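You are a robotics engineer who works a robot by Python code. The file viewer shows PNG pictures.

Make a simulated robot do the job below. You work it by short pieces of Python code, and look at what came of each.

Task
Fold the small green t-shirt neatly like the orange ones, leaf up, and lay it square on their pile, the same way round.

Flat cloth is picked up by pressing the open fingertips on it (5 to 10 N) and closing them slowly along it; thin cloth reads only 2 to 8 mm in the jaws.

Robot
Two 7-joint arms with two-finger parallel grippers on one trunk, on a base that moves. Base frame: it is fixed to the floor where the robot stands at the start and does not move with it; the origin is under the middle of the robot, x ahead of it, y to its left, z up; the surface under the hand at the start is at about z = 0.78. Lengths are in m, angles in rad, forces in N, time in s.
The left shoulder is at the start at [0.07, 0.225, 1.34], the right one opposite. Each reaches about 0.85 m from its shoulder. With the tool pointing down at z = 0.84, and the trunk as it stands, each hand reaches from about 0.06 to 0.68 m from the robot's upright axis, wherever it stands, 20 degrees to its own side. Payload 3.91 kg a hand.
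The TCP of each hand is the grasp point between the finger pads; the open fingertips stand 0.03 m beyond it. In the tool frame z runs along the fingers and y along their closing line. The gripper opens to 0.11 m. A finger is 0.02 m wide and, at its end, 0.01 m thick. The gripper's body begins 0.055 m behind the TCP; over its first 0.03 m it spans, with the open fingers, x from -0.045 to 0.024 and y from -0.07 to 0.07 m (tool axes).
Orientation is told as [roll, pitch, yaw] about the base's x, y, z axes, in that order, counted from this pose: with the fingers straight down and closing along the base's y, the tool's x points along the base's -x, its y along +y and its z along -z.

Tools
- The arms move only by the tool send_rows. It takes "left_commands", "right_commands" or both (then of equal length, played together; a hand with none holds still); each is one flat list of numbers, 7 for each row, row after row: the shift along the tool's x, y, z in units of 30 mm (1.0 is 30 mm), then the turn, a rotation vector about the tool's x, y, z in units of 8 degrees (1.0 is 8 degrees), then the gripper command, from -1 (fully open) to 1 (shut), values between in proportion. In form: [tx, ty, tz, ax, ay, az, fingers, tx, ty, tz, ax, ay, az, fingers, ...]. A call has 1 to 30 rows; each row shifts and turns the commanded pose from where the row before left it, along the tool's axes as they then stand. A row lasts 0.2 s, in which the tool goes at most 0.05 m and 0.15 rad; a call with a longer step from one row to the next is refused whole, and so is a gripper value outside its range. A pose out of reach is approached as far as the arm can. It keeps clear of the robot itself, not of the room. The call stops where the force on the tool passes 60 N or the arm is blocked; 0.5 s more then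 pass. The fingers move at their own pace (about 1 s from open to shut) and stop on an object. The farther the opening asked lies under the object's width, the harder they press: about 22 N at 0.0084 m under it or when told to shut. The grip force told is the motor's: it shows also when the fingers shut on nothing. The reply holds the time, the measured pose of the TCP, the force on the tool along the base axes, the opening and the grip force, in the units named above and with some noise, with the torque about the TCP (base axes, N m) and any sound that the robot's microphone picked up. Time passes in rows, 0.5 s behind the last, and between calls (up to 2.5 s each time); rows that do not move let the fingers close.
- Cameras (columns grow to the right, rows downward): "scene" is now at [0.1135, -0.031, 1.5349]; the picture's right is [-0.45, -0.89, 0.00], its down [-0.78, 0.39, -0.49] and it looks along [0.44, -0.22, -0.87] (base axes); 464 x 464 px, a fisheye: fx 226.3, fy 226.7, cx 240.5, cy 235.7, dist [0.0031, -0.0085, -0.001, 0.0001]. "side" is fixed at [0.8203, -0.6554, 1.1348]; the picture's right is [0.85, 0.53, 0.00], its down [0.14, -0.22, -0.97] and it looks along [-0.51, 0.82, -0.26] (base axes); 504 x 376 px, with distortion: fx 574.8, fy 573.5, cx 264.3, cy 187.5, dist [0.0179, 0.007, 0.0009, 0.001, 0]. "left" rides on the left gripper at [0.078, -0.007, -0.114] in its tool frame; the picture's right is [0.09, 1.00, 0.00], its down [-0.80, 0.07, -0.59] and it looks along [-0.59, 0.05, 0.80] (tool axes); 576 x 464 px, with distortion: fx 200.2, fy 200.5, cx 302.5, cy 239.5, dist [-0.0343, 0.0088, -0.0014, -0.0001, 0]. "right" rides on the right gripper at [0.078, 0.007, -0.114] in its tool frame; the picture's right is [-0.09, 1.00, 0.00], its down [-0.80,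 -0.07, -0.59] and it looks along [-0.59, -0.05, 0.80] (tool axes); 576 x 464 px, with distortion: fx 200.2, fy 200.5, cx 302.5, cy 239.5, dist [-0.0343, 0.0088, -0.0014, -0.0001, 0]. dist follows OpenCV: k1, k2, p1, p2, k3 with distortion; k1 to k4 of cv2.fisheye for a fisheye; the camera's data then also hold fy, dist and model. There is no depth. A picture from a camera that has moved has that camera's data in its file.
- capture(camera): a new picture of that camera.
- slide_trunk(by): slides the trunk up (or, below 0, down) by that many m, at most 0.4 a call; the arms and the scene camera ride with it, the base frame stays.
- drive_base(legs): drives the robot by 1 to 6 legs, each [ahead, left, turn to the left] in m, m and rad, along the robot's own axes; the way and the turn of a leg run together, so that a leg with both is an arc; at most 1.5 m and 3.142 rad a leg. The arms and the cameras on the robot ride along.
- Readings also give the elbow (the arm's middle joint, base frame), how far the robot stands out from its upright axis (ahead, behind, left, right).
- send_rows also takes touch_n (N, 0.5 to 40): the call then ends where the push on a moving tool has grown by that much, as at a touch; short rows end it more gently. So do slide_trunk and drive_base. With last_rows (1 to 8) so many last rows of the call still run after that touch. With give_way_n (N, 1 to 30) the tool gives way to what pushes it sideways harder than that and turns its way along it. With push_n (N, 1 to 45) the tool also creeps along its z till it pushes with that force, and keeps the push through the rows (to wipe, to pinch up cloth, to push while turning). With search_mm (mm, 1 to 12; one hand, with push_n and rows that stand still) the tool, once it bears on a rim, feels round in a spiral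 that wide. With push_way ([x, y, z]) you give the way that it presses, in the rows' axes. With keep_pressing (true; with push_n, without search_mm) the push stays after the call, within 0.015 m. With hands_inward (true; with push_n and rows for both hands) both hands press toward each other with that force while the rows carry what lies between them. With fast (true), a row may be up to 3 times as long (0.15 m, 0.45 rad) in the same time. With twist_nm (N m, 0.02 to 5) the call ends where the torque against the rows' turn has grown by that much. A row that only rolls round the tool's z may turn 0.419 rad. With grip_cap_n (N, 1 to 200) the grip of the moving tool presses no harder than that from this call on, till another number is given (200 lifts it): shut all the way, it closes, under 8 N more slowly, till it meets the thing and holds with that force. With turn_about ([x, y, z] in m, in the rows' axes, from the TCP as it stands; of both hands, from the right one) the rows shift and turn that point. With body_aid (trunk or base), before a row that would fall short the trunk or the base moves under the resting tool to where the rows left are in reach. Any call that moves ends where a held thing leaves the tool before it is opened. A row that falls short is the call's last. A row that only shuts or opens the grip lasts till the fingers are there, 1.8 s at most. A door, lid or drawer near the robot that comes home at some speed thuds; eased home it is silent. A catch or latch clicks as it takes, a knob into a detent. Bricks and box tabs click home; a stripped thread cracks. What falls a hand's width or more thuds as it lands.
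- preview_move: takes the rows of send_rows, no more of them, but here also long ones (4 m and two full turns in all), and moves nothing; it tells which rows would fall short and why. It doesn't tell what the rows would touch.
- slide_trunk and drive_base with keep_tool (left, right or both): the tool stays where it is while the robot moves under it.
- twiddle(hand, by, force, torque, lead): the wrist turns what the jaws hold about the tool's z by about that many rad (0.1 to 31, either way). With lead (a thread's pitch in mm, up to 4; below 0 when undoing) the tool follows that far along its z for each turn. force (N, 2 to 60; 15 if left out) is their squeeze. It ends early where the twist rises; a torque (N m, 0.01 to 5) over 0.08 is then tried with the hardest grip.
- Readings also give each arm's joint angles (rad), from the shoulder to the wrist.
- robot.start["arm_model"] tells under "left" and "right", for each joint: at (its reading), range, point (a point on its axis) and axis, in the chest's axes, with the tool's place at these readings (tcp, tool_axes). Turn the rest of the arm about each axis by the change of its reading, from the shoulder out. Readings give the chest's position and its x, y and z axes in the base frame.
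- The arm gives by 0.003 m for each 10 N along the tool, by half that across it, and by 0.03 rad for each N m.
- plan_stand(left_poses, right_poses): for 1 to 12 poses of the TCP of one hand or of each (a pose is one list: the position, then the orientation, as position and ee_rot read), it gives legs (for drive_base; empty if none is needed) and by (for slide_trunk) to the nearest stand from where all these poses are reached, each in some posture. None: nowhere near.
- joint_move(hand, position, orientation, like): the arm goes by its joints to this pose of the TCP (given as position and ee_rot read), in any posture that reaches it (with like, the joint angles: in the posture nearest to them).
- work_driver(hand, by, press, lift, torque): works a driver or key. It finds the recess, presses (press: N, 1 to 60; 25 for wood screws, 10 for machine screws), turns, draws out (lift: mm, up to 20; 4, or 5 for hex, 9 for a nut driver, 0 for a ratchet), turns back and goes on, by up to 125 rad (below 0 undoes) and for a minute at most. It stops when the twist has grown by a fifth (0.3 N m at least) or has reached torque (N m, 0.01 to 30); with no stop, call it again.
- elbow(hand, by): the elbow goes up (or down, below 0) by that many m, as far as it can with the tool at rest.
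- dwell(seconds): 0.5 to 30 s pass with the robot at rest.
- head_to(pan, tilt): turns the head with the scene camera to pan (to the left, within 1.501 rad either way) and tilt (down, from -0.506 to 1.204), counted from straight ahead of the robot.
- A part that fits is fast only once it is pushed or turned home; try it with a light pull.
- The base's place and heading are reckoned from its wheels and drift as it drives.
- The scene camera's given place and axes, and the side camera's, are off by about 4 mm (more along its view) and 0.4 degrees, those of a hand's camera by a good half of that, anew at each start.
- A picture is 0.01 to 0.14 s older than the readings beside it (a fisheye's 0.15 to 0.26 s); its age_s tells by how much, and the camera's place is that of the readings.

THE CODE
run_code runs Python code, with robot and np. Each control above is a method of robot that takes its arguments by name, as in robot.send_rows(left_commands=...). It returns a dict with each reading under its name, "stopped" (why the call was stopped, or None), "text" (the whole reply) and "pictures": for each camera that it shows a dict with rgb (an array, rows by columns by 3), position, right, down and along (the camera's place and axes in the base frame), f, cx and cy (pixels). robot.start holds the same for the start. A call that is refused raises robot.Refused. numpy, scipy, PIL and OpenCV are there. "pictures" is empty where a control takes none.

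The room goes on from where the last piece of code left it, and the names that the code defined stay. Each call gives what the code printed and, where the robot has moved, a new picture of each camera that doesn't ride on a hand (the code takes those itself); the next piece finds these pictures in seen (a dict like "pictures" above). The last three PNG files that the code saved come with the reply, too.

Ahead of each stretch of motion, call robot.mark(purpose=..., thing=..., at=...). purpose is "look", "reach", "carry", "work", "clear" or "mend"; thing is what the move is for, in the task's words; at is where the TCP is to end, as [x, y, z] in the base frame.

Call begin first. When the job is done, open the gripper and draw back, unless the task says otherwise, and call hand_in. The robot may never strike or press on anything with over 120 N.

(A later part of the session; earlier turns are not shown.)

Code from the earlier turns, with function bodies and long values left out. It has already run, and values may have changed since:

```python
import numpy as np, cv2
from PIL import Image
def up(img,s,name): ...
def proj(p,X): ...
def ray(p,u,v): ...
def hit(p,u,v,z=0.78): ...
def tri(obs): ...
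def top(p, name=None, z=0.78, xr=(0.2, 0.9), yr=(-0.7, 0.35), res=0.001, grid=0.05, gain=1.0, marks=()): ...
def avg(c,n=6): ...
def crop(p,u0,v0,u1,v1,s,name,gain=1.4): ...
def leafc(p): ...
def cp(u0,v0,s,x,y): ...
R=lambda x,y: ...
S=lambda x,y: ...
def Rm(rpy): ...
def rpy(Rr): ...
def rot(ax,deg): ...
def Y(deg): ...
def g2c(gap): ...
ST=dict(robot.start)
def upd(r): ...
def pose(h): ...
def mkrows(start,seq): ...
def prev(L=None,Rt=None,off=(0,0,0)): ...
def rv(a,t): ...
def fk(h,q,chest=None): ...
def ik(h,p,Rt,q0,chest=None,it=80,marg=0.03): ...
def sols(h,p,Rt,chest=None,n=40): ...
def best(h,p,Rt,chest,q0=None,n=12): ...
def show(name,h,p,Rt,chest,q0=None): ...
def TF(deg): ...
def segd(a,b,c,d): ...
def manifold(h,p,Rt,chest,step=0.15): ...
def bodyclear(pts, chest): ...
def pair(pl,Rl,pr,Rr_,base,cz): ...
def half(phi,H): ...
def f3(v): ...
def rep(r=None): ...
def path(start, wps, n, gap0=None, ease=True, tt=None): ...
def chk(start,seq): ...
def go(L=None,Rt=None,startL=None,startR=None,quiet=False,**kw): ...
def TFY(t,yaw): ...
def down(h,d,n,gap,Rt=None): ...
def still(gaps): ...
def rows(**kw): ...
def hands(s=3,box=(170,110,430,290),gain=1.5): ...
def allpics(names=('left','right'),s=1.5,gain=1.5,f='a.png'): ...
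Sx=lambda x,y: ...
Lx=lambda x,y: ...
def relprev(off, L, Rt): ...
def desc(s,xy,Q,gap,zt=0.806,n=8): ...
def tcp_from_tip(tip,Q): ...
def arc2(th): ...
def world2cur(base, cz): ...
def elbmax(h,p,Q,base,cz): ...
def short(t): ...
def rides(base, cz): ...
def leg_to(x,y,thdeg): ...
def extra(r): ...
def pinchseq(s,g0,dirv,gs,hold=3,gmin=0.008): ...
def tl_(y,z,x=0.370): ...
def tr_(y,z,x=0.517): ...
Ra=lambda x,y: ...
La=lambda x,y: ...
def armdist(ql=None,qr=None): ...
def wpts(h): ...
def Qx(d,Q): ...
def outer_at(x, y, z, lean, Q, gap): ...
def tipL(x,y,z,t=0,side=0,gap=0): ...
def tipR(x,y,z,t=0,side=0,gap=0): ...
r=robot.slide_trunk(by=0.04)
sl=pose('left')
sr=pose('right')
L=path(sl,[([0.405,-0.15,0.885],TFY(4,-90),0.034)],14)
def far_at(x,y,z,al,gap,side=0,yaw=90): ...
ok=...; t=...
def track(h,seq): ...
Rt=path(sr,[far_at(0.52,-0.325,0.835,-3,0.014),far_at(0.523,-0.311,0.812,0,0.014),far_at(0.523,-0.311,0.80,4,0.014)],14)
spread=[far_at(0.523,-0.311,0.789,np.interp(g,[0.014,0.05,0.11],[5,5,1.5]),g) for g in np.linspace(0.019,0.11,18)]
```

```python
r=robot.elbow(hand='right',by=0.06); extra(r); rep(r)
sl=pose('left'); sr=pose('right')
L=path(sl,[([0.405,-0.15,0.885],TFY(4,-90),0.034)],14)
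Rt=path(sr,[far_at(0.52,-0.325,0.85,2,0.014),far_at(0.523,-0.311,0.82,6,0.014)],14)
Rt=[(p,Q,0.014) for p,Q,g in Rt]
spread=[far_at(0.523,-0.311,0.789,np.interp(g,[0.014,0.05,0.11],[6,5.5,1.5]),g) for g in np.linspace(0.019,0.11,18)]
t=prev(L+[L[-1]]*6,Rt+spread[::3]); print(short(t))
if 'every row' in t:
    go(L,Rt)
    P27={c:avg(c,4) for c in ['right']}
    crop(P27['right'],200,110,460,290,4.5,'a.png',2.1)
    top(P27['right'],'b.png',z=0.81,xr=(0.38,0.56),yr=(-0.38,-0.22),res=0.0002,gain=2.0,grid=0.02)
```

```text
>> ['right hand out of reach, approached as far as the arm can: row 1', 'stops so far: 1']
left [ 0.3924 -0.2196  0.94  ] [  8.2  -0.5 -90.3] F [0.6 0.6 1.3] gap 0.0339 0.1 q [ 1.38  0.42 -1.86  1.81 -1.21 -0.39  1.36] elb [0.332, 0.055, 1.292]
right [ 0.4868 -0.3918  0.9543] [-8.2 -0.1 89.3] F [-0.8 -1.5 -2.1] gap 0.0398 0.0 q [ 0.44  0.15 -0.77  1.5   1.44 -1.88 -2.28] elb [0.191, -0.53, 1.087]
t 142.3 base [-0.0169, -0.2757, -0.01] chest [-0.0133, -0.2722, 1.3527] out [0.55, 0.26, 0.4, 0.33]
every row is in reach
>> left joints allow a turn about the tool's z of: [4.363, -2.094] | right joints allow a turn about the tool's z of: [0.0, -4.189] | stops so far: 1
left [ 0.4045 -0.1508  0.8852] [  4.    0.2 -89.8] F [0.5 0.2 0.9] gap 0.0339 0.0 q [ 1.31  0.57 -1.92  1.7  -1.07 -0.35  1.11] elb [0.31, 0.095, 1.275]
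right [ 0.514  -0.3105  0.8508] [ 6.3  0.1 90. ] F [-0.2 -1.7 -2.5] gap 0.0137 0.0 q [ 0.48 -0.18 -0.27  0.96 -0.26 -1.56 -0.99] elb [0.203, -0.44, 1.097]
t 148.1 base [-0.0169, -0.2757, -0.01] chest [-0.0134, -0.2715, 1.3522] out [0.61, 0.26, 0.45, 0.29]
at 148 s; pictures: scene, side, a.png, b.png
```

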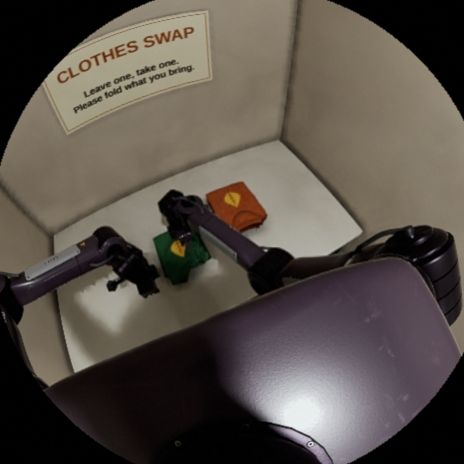

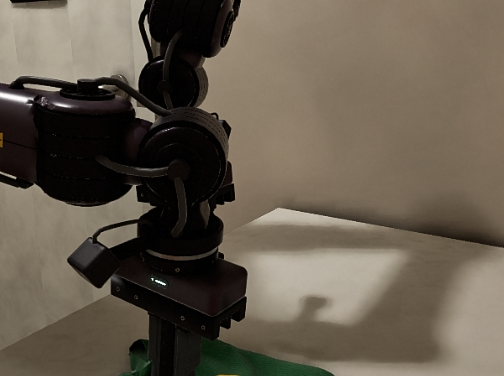

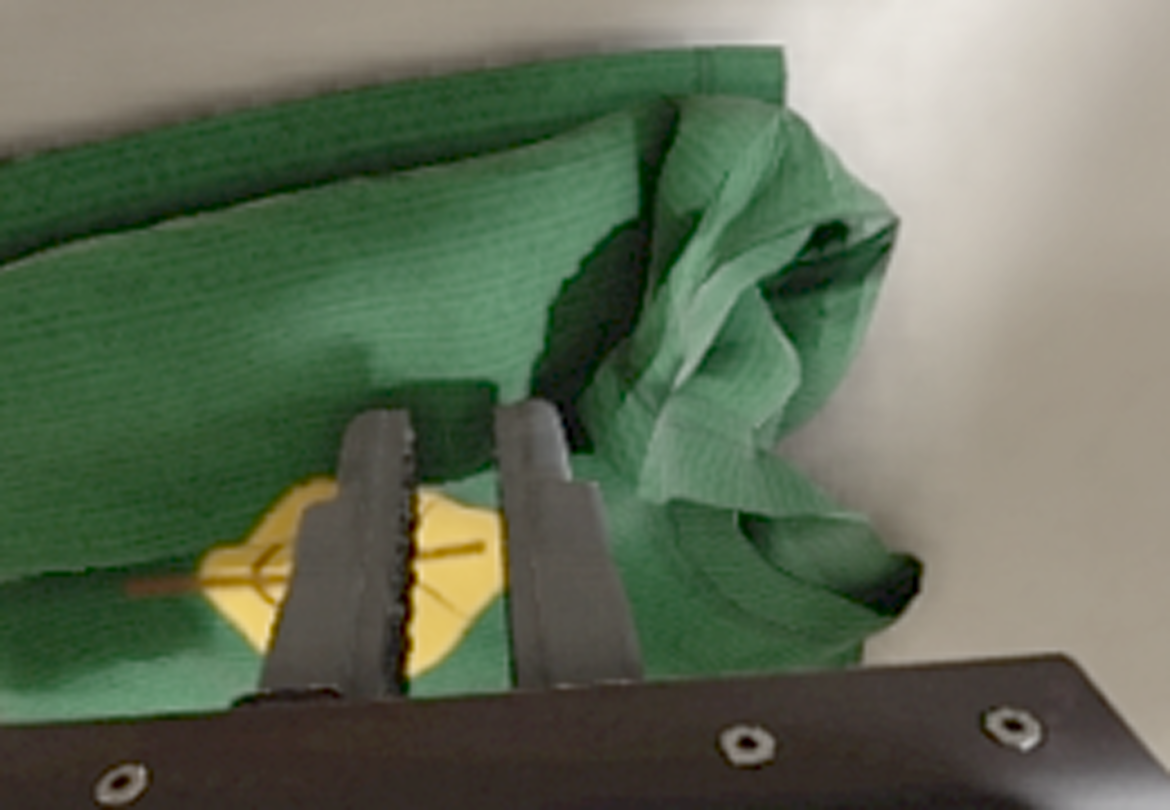

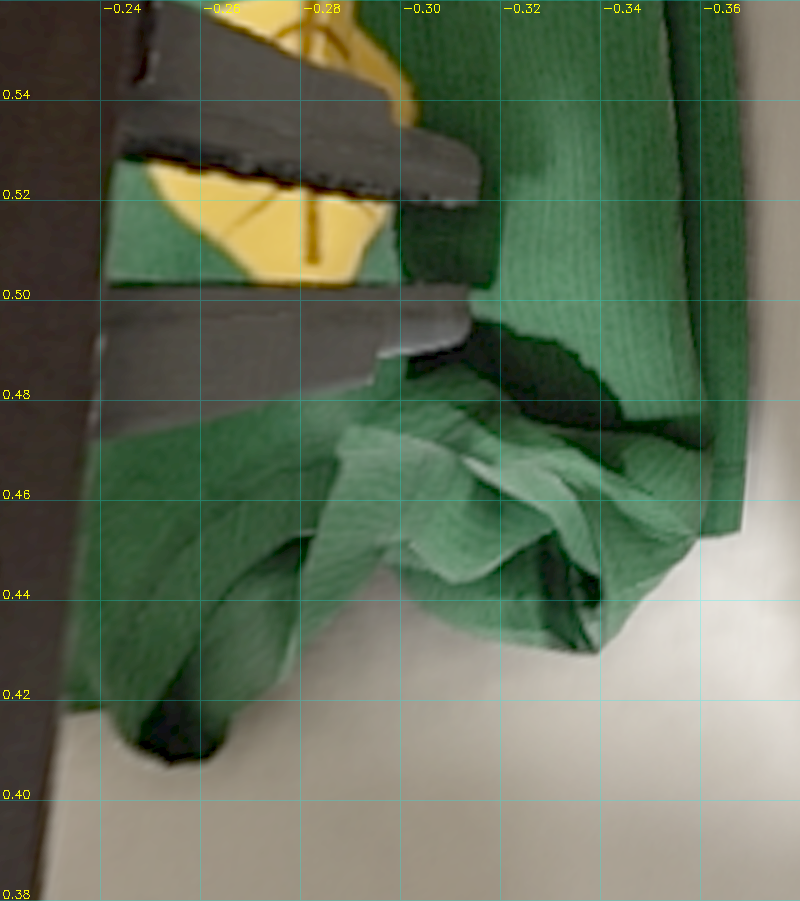

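```python
sr=pose('right')
go(None,[far_at(0.526,-0.313-min(i,2)*0.002,0.82-0.0045*(i+1),6,0.014) for i in range(8)],touch_n=5)
p,Q=pose('right'); e=Q[:,1]*np.sign(Q[0,1]); pin=p+0.03*Q[:,2]+e*0.012; print('pin',pin)
spread=[far_at(pin[0],pin[1],pin[2]-0.0007,np.interp(g,[0.014,0.05,0.11],[6,5.5,1.5]),g) for g in np.linspace(0.019,0.11,18)]
go(None,spread+[spread[-1]])
P28={c:avg(c,4) for c in ['right','scene']}
crop(P28['right'],200,110,500,290,4,'a.png',2.1)
top(P28['right'],'b.png',z=0.795,xr=(0.34,0.56),yr=(-0.39,-0.22),res=0.00025,gain=2.0,grid=0.02)
```

```text
>> right joints allow a turn about the tool's z of: [0.175, -3.142] | stops so far: 1 | stopped in row 8 (right hand): the force on the tool changed by as much as was asked; the commanded pose now lies on the row's line, as far along as the tool got
STOPPED stopped in row 8 (right hand): the force on the tool changed by as much as was asked; the commanded pose now lies on the row's line, as far along as the tool got
left [ 0.4045 -0.151   0.8851] [  4.    0.2 -89.8] F [0.2 0.4 0.3] gap 0.0339 0.0 q [ 1.31  0.57 -1.92  1.7  -1.07 -0.35  1.11] elb [0.31, 0.095, 1.275]
right [ 0.5174 -0.3172  0.8228] [ 5.6 -0.1 90. ] F [0.2 0.5 1. ] gap 0.0137 0.0 q [ 0.5  -0.17 -0.28  0.84 -0.26 -1.46 -1.  ] elb [0.21, -0.445, 1.101]
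t 150.3 base [-0.017, -0.2757, -0.01] chest [-0.0135, -0.2716, 1.3521] out [0.61, 0.26, 0.45, 0.29]
pin [ 0.52640711 -0.31713611  0.79176989]
>> right joints allow a turn about the tool's z of: [0.873, -4.363] | stops so far: 1
left [ 0.4044 -0.151   0.8853] [  4.    0.2 -89.8] F [0.1 0.2 0.1] gap 0.0339 0.1 q [ 1.31  0.57 -1.92  1.7  -1.07 -0.35  1.11] elb [0.31, 0.095, 1.275]
right [ 0.466  -0.3175  0.8231] [ 1.2 -0.1 90.2] F [ 0.4 -0.2 -1.1] gap 0.11 0.0 q [ 0.26 -0.09 -0.38  1.2  -0.28 -1.49 -0.93] elb [0.146, -0.465, 1.067]
t 154.3 base [-0.0169, -0.2757, -0.01] chest [-0.014, -0.2717, 1.3521] out [0.56, 0.26, 0.45, 0.28]
at 154 s; pictures: scene, side, a.png, b.png
```

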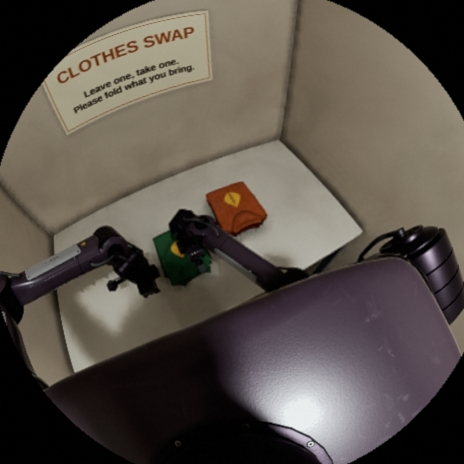

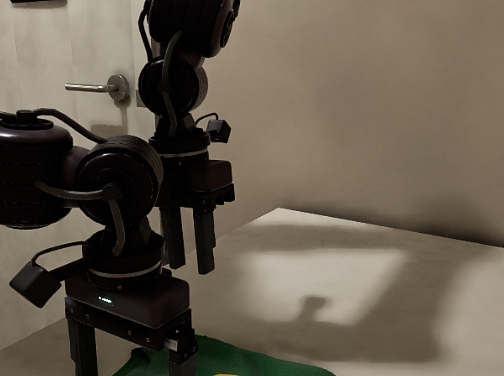

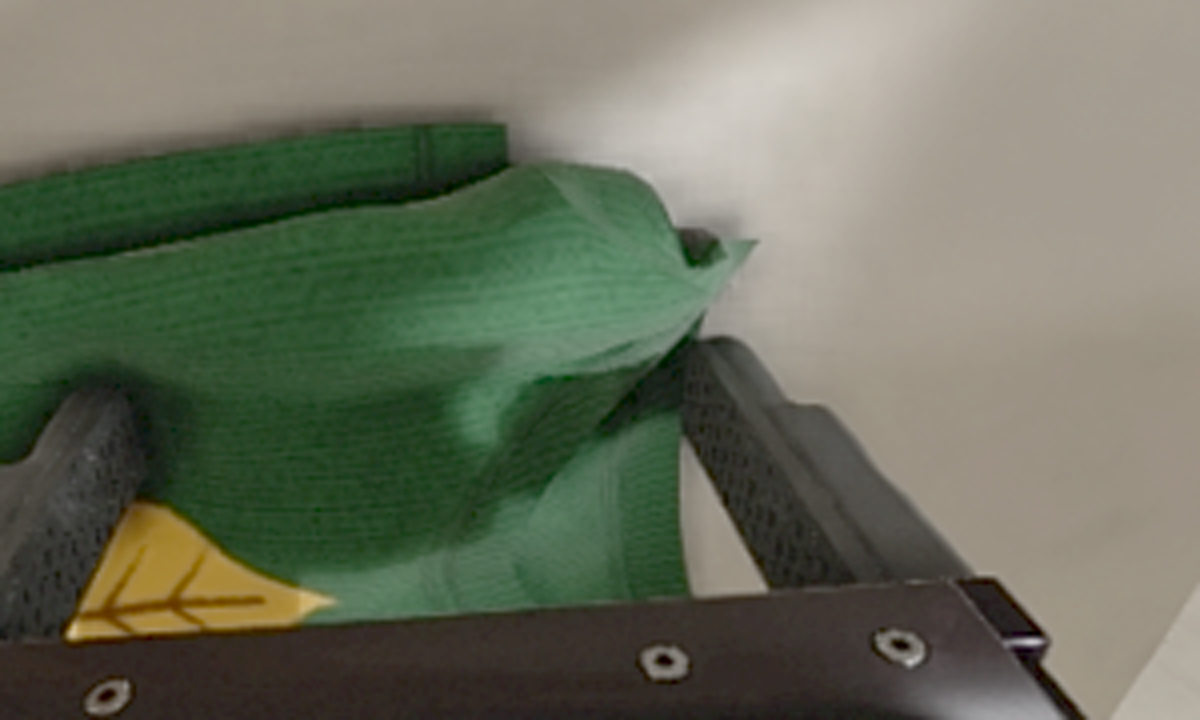

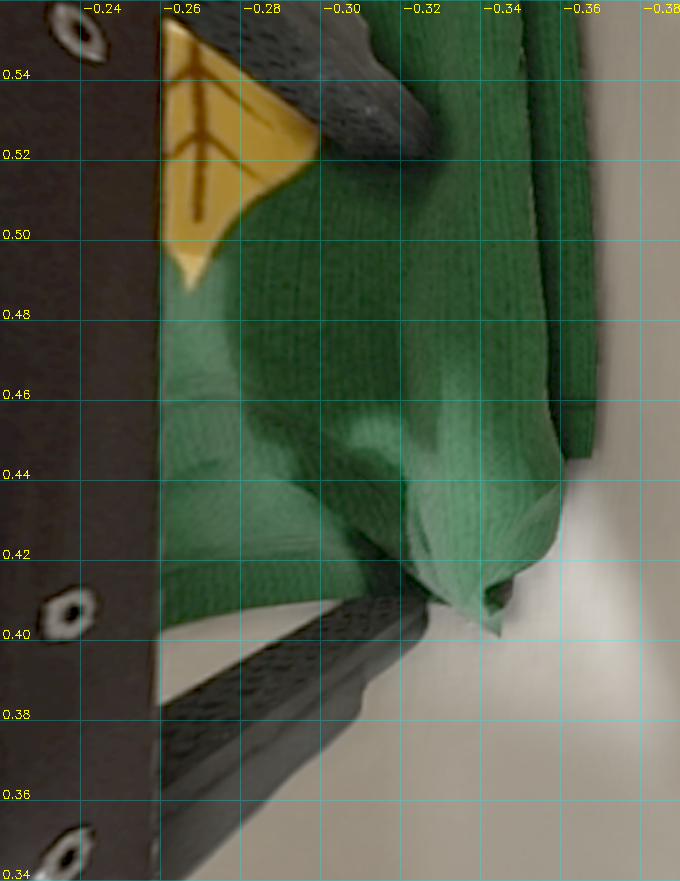

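```python
sl=pose('left'); sr=pose('right')
G=0.036
Rt=[(sr[0]+[0,0,0.006],sr[1],0.11),(sr[0]+[0,0,0.016],sr[1],0.11),(sr[0]+[-0.003,-0.002,0.028],sr[1],0.11)]
Rt+=[(p,Q,G) for p,Q,g in path(Rt[-1][:2],[tipR(0.44,-0.335,0.828,2,3,G),tipR(0.42,-0.344,0.822,5,5,G)],9)]
L=path(sl,[tipL(0.418,-0.205,0.822,5,-5,G)],12)
t=prev(L,Rt); print(short(t))
if 'every row' in t:
    robot.mark(purpose='mend',thing='green t-shirt',at=[0.417,-0.344,0.815])
    go(L,Rt); print(armdist())
    P29={c:avg(c,5) for c in ['left','right']}
    Image.fromarray(np.hstack([top(P29['left'],z=0.792,xr=(0.36,0.66),yr=(-0.32,-0.15),res=0.0003,gain=2.0,grid=0.02),top(P29['right'],z=0.792,xr=(0.36,0.66),yr=(-0.40,-0.23),res=0.0003,gain=2.0,grid=0.02)])).save('a.png')
    Image.fromarray(np.vstack([crop(P29[c],100,90,500,280,2.8,None,2.0) for c in ('left','right')])).save('b.png')
```

```text
every row is in reach
>> left joints allow a turn about the tool's z of: [4.363, -4.887] | right joints allow a turn about the tool's z of: [2.443, -4.363] | stops so far: 1
left [ 0.415  -0.2022  0.8518] [  5.   -4.8 -89.9] F [ 1.7 -0.1  1.2] gap 0.0367 0.1 q [ 1.22  0.45 -1.91  1.55 -0.94 -0.35  1.05] elb [0.315, 0.063, 1.247]
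right [ 0.4181 -0.3463  0.8513] [-4.5 -4.7 89.5] F [ 0.1  0.1 -3. ] gap 0.0356 0.0 q [-0.01 -0.03 -0.29  1.6  -0.34 -1.49 -0.94] elb [0.066, -0.485, 1.05]
t 157.1 base [-0.0169, -0.2757, -0.01] chest [-0.0142, -0.2719, 1.3521] out [0.49, 0.26, 0.42, 0.28]
0.144
at 157 s; pictures: scene, side, a.png, b.png
```

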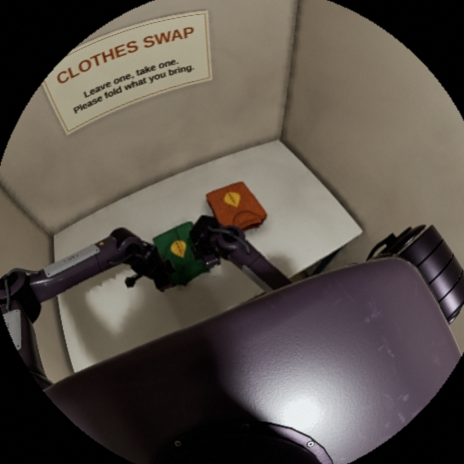

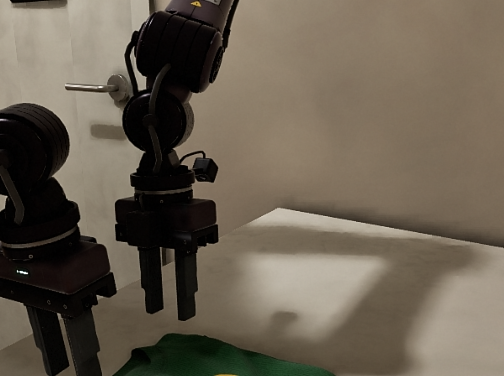

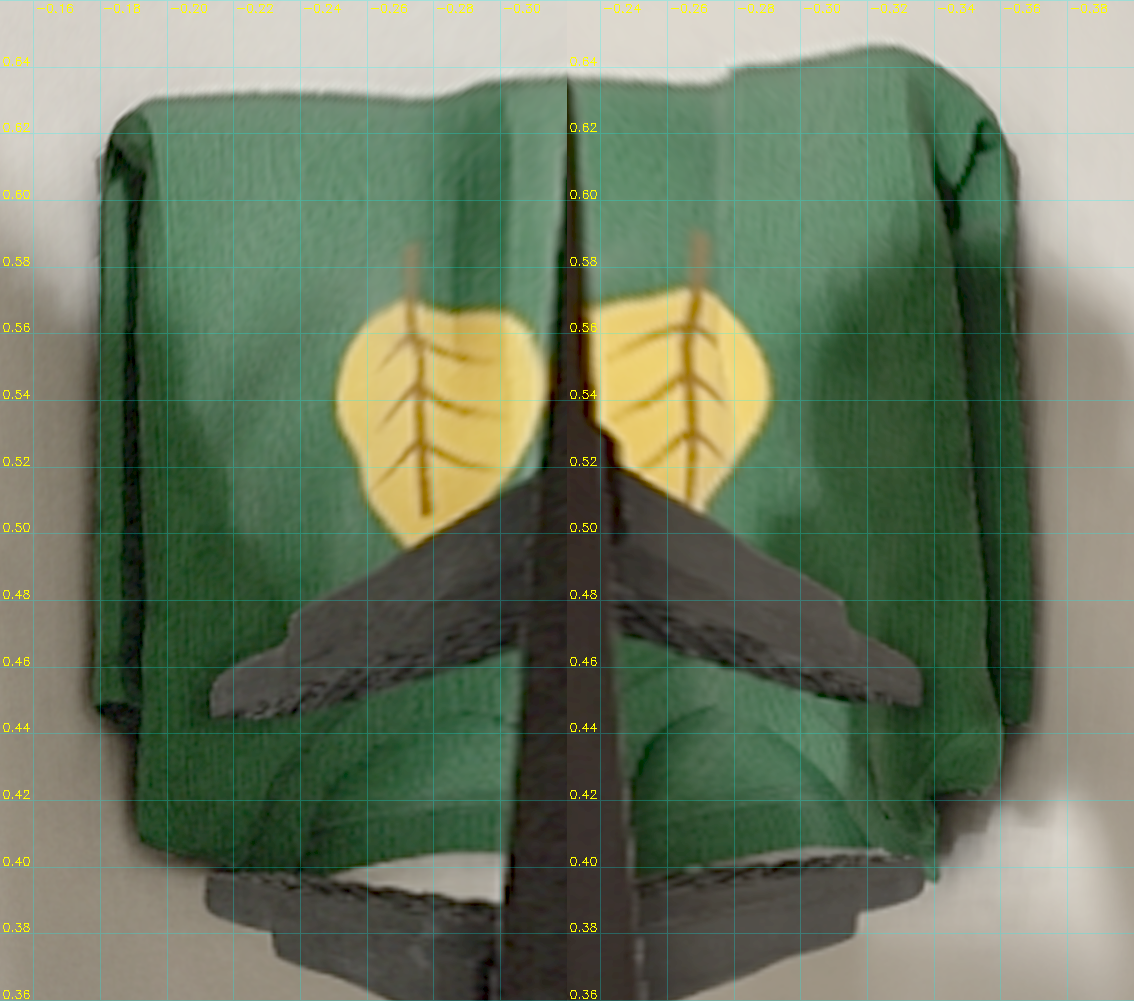

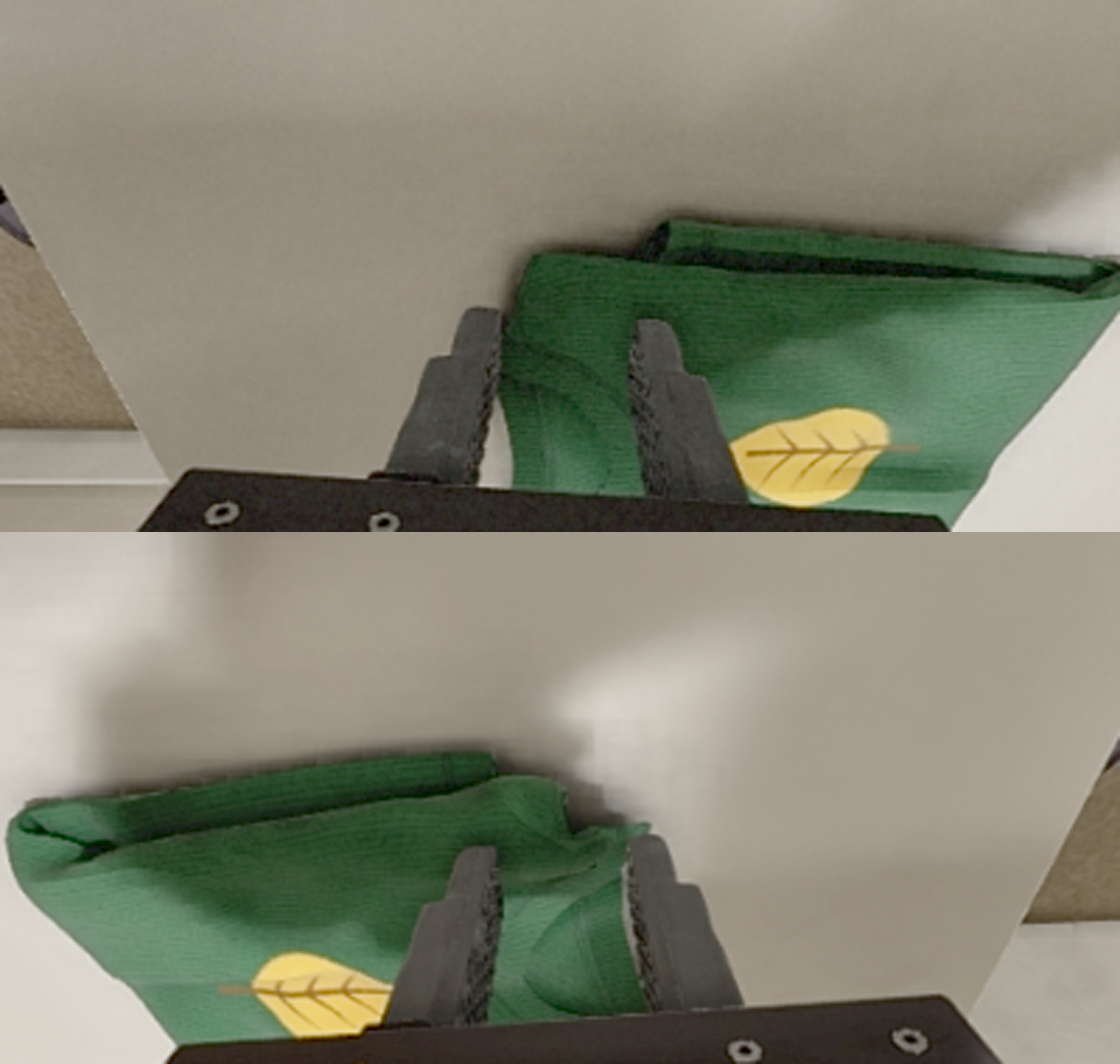

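```python
G=0.036
L=[tipL(0.4155,-0.205,0.822-0.0042*(i+1),5,-4,G) for i in range(10)]
Rt=[tipR(0.4155,-0.344+min(i+1,3)*0.0017,0.822-0.0042*(i+1),5,4,G) for i in range(10)]
go(L,Rt,touch_n=5)
gs=[0.031,0.026,0.021,0.016,0,0,0]
go(pinchseq(pose('left'),G,[1,0,0],gs),pinchseq(pose('right'),G,[1,0,0],gs),push_n=7)
P30=hands(box=(170,120,430,290),gain=2.0)
```

```text
>> left joints allow a turn about the tool's z of: [4.363, -4.712] | right joints allow a turn about the tool's z of: [1.745, -4.363] | stops so far: 1 | stopped in row 10 (right hand): the force on the tool changed by as much as was asked; the commanded pose now lies on the row's line, as far along as the tool got
STOPPED stopped in row 10 (right hand): the force on the tool changed by as much as was asked; the commanded pose now lies on the row's line, as far along as the tool got
left [ 0.4135 -0.2034  0.8149] [  5.3  -4.4 -90. ] F [1.8 0.3 2.5] gap 0.0367 0.0 q [ 1.15  0.4  -1.94  1.44 -0.87 -0.36  0.99] elb [0.312, 0.05, 1.228]
right [ 0.4132 -0.3409  0.8163] [-5.4 -4.2 90.1] F [-0.2  0.5  0.2] gap 0.0356 0.0 q [ 0.    0.03 -0.37  1.51 -0.31 -1.37 -0.91] elb [0.07, -0.499, 1.05]
t 159.8 base [-0.017, -0.2757, -0.01] chest [-0.0146, -0.2719, 1.3522] out [0.49, 0.26, 0.4, 0.29]
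>> left joints allow a turn about the tool's z of: [4.363, -4.712] | right joints allow a turn about the tool's z of: [1.571, -4.363] | stops so far: 1
left [ 0.4268 -0.2039  0.8137] [  5.1  -3.9 -90.1] F [0.2 0.2 6.6] gap 0.0036 21.5 q [ 1.15  0.38 -1.93  1.38 -0.88 -0.32  0.97] elb [0.315, 0.042, 1.227]
right [ 0.4271 -0.3402  0.8156] [-5.1 -4.1 90.1] F [-1.  -0.6  7.5] gap 0.007 2.0 q [ 0.05  0.01 -0.36  1.45 -0.31 -1.37 -0.91] elb [0.084, -0.494, 1.051]
t 162.2 base [-0.017, -0.2757, -0.01] chest [-0.0163, -0.2721, 1.3523] out [0.5, 0.26, 0.4, 0.28]
at 162 s; pictures: scene, side, a.png
```

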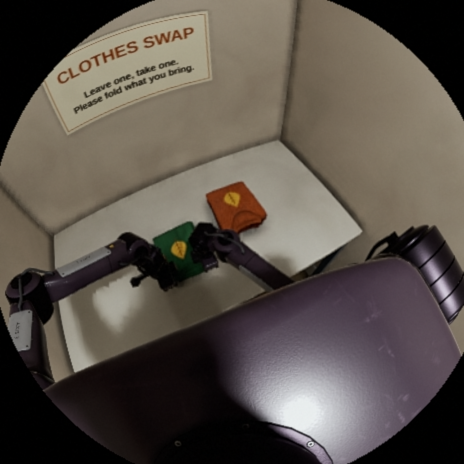

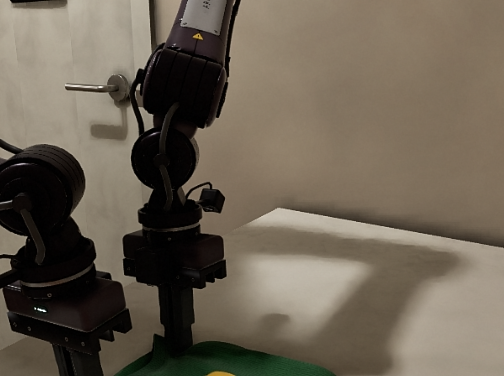

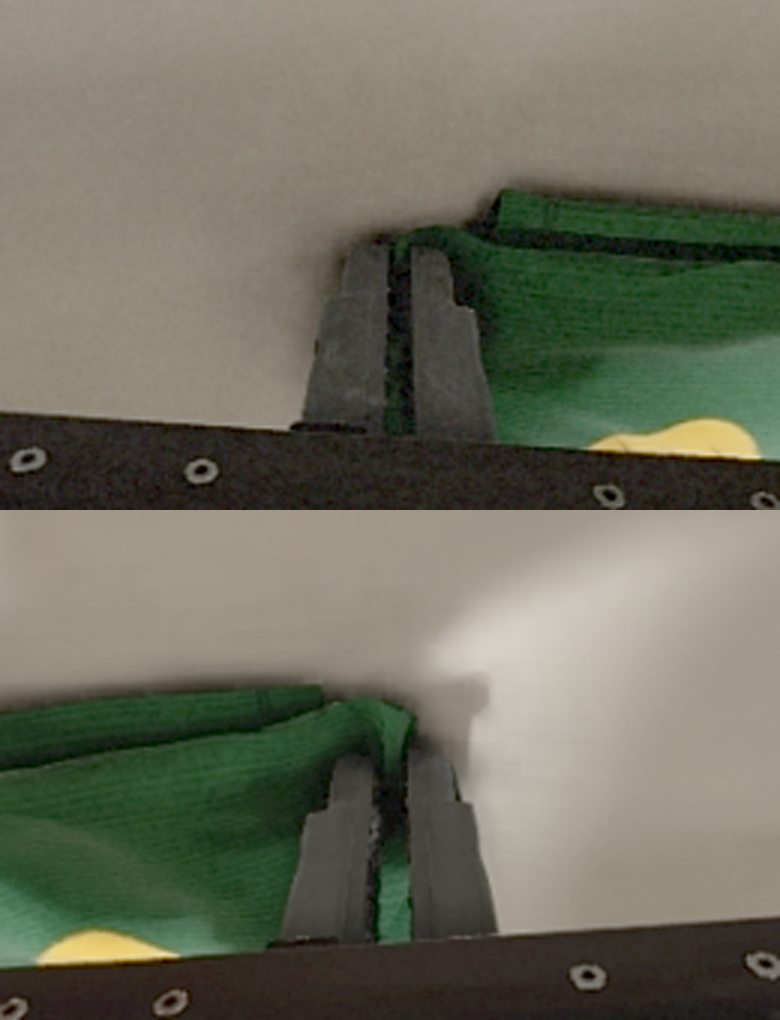

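```python
sl=pose('left'); sr=pose('right')
keys=[(0.447,0.818,5),(0.52,0.888,10),(0.615,0.955,18),(0.685,0.935,22)]
L=path(sl,[tipL(x,-0.205,z,t,-4) for x,z,t in keys],26)
Rt=path(sr,[tipR(x,-0.339,z+0.002,t,4) for x,z,t in keys],26)
t=prev(L,Rt); print(short(t))
if 'every row' in t:
    robot.mark(purpose='mend',thing='green t-shirt',at=list(Rt[-1][0]))
    go(L,Rt); print(armdist())
    P31={c:avg(c,4) for c in ['left','right','scene','side']}
    Image.fromarray(np.vstack([crop(P31[c],100,60,500,280,2.8,None,2.0) for c in ('left','right')])).save('b.png')
    crop(P31['scene'],120,170,280,310,6.5,'a.png',1.9)
    Image.fromarray(np.hstack([top(P31['left'],z=0.788,xr=(0.38,0.74),yr=(-0.36,-0.14),res=0.0004,gain=2.0,grid=0.02),top(P31['right'],z=0.788,xr=(0.38,0.74),yr=(-0.40,-0.18),res=0.0004,gain=2.0,grid=0.02)])).save('c.png')
```

```text
every row is in reach
>> left joints allow a turn about the tool's z of: [4.189, -4.712] | right joints allow a turn about the tool's z of: [1.222, -4.189] | stops so far: 1
left [ 0.6745 -0.2008  0.96  ] [ 22.   -4.2 -90.2] F [0.5 1.5 0.1] gap 0.0034 21.1 q [ 1.4   0.15 -1.82  0.79 -0.91 -0.12  0.68] elb [0.35, -0.025, 1.293]
right [ 0.6743 -0.3411  0.9597] [-21.8  -4.   90.3] F [-1.  -0.2 -1.5] gap 0.0034 22.1 q [ 0.72 -0.08 -0.3   0.92 -0.28 -1.23 -0.98] elb [0.261, -0.47, 1.137]
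t 168.5 base [-0.0169, -0.2757, -0.01] chest [-0.0123, -0.2721, 1.3522] out [0.72, 0.26, 0.33, 0.28]
0.142
at 169 s; pictures: scene, side, b.png, a.png, c.png
```

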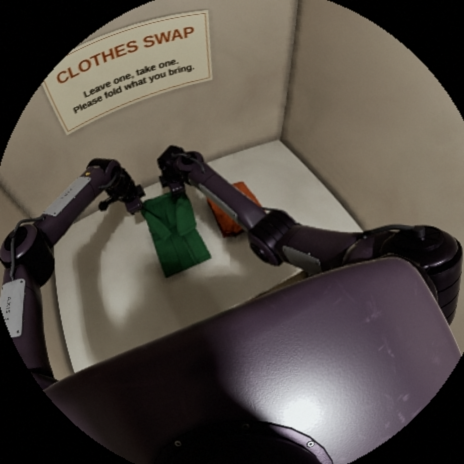

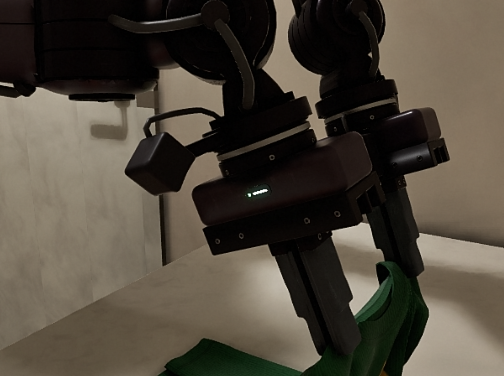

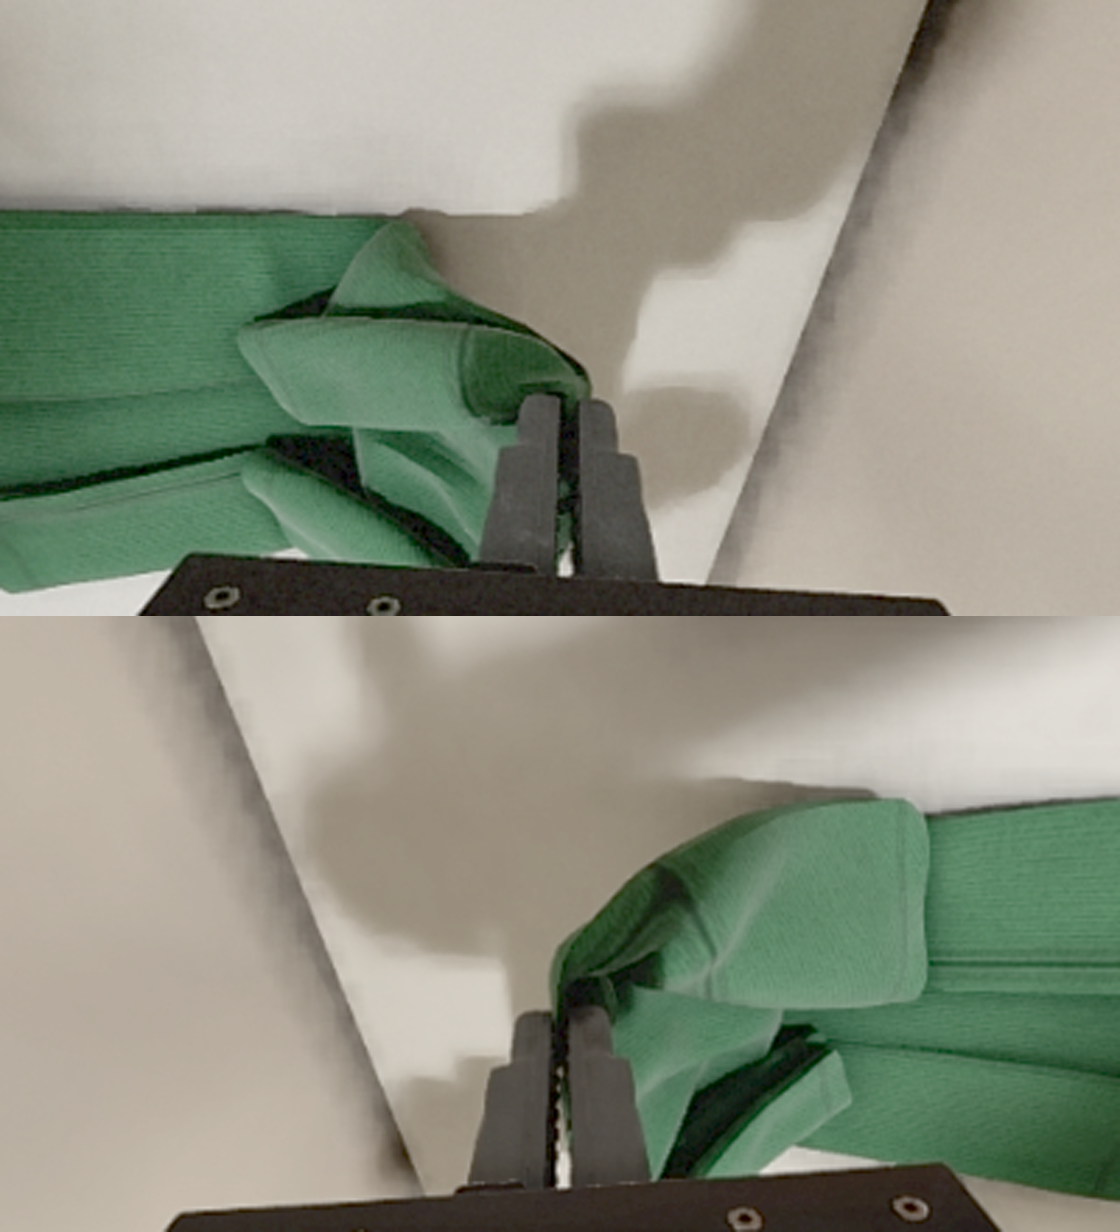

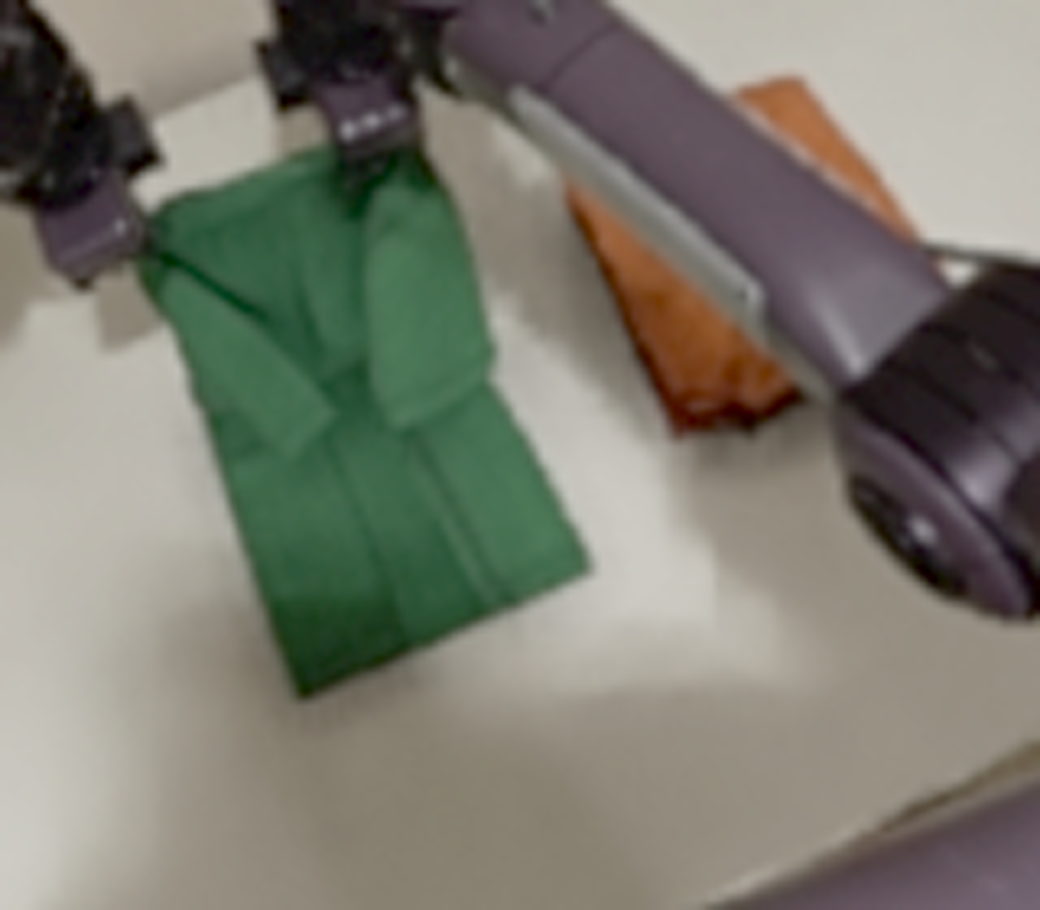

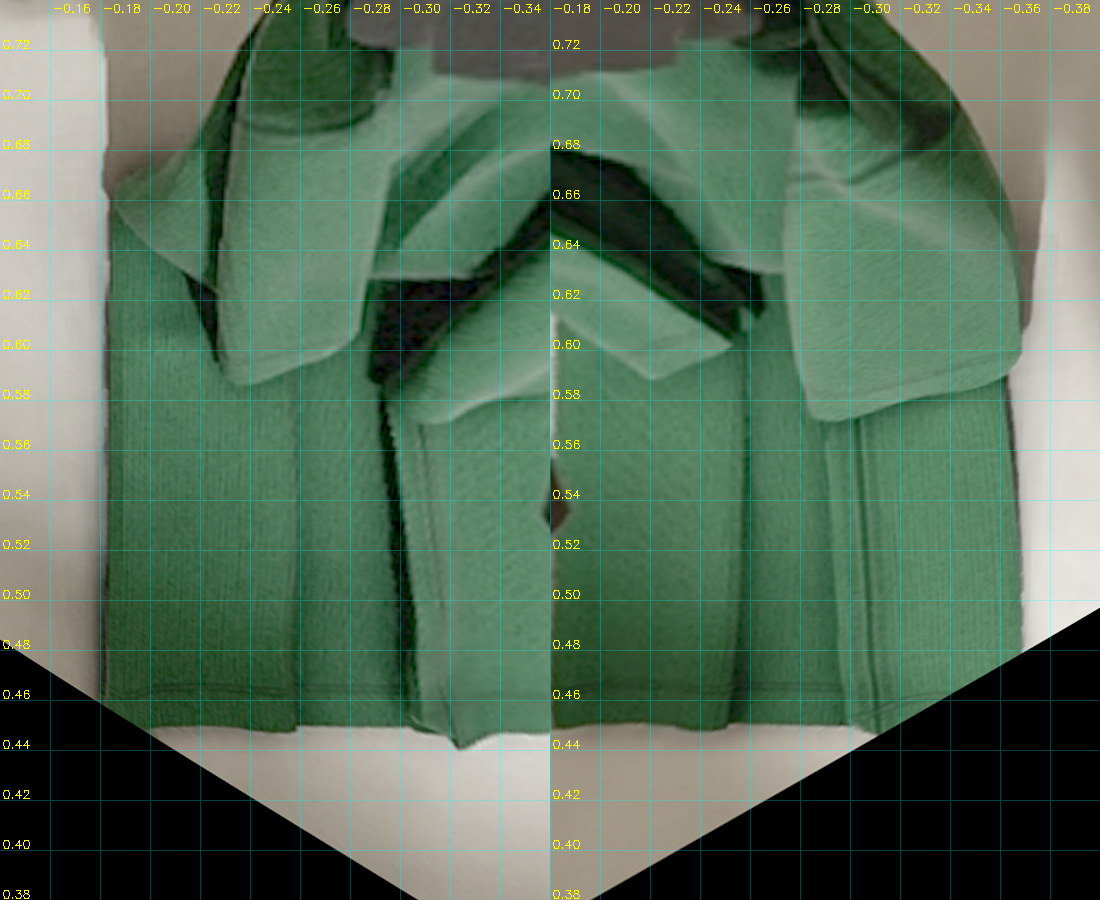

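```python
rep()
Ps=avg('scene',5); Pd=avg('side',5)
a=crop(Ps,120,60,400,300,3,'b.png',1.2)
b=crop(Pd,0,0,504,376,2,'c.png',1.2)
Pc={c:avg(c,3) for c in ['left','right']}
Image.fromarray(np.vstack([crop(Pc['left'],0,0,576,464,1.6,None,1.3),crop(Pc['right'],0,0,576,464,1.6,None,1.3)])).save('a.png')
```

```text
left [ 0.6745 -0.2008  0.96  ] [ 22.   -4.2 -90.2] F [0.5 1.5 0.1] gap 0.0034 21.1 q [ 1.4   0.15 -1.82  0.79 -0.91 -0.12  0.68] elb [0.35, -0.025, 1.293]
right [ 0.6743 -0.3411  0.9597] [-21.8  -4.   90.3] F [-1.  -0.2 -1.5] gap 0.0034 22.1 q [ 0.72 -0.08 -0.3   0.92 -0.28 -1.23 -0.98] elb [0.261, -0.47, 1.137]
t 168.5 base [-0.0169, -0.2757, -0.01] chest [-0.0123, -0.2721, 1.3522] out [0.72, 0.26, 0.33, 0.28]
at 169 s; pictures: b.png, c.png, a.png
```

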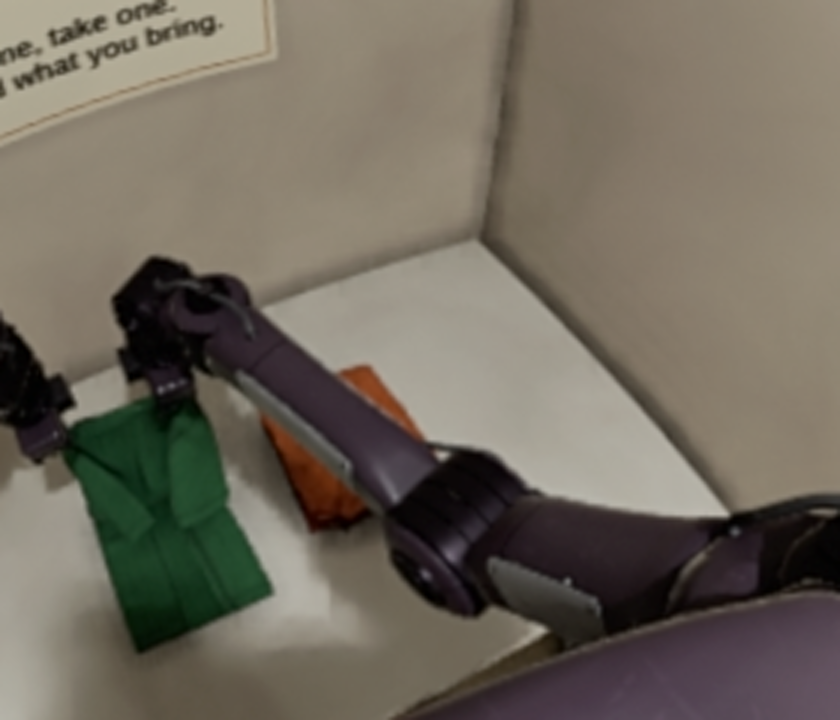

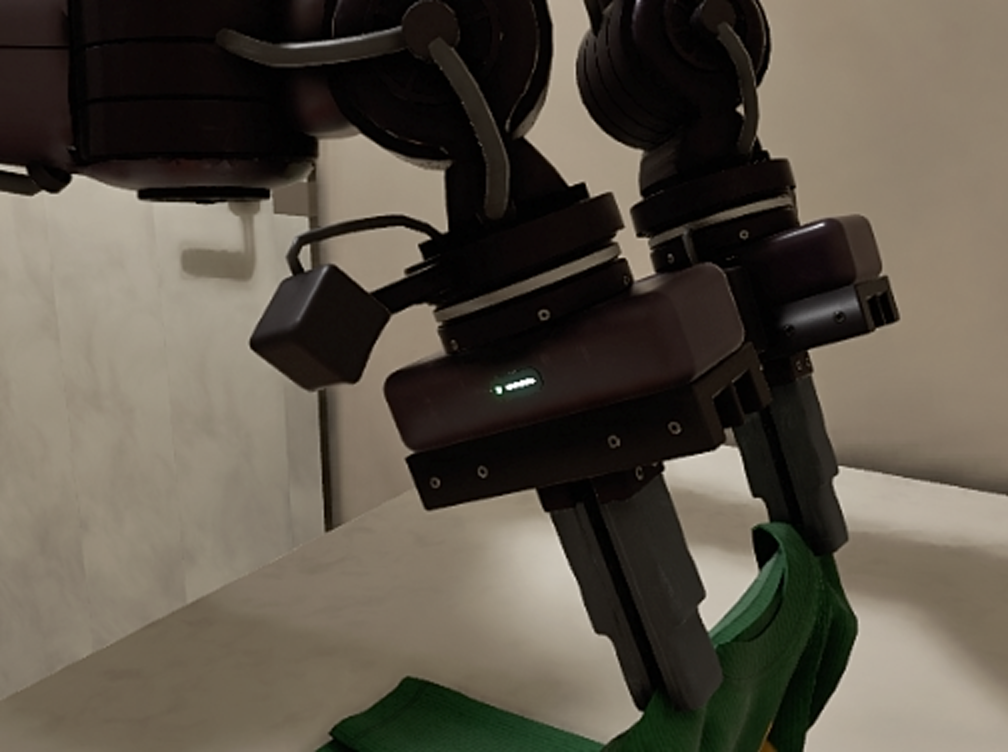

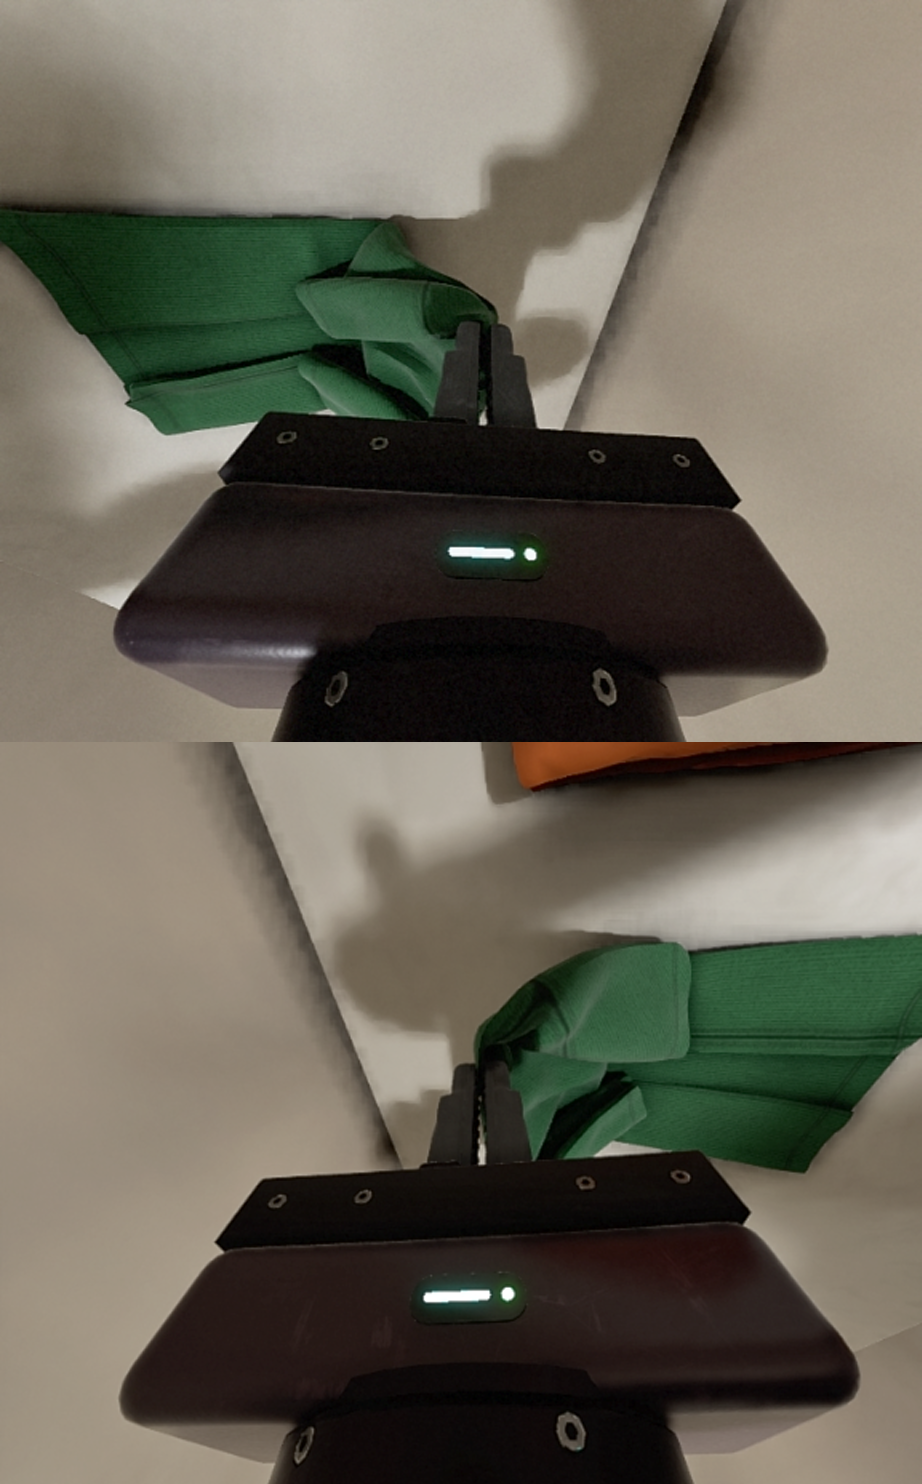

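```python
Pc={c:avg(c,6) for c in ['left','right']}
Ps=avg('scene',8)
crop(Pc['left'],150,120,330,280,6,'a.png',1.6)
crop(Pc['right'],280,100,460,270,6,'b.png',1.6)
crop(Ps,130,180,230,290,9,'c.png',1.5)
```

```text
at 169 s; pictures: a.png, b.png, c.png
```

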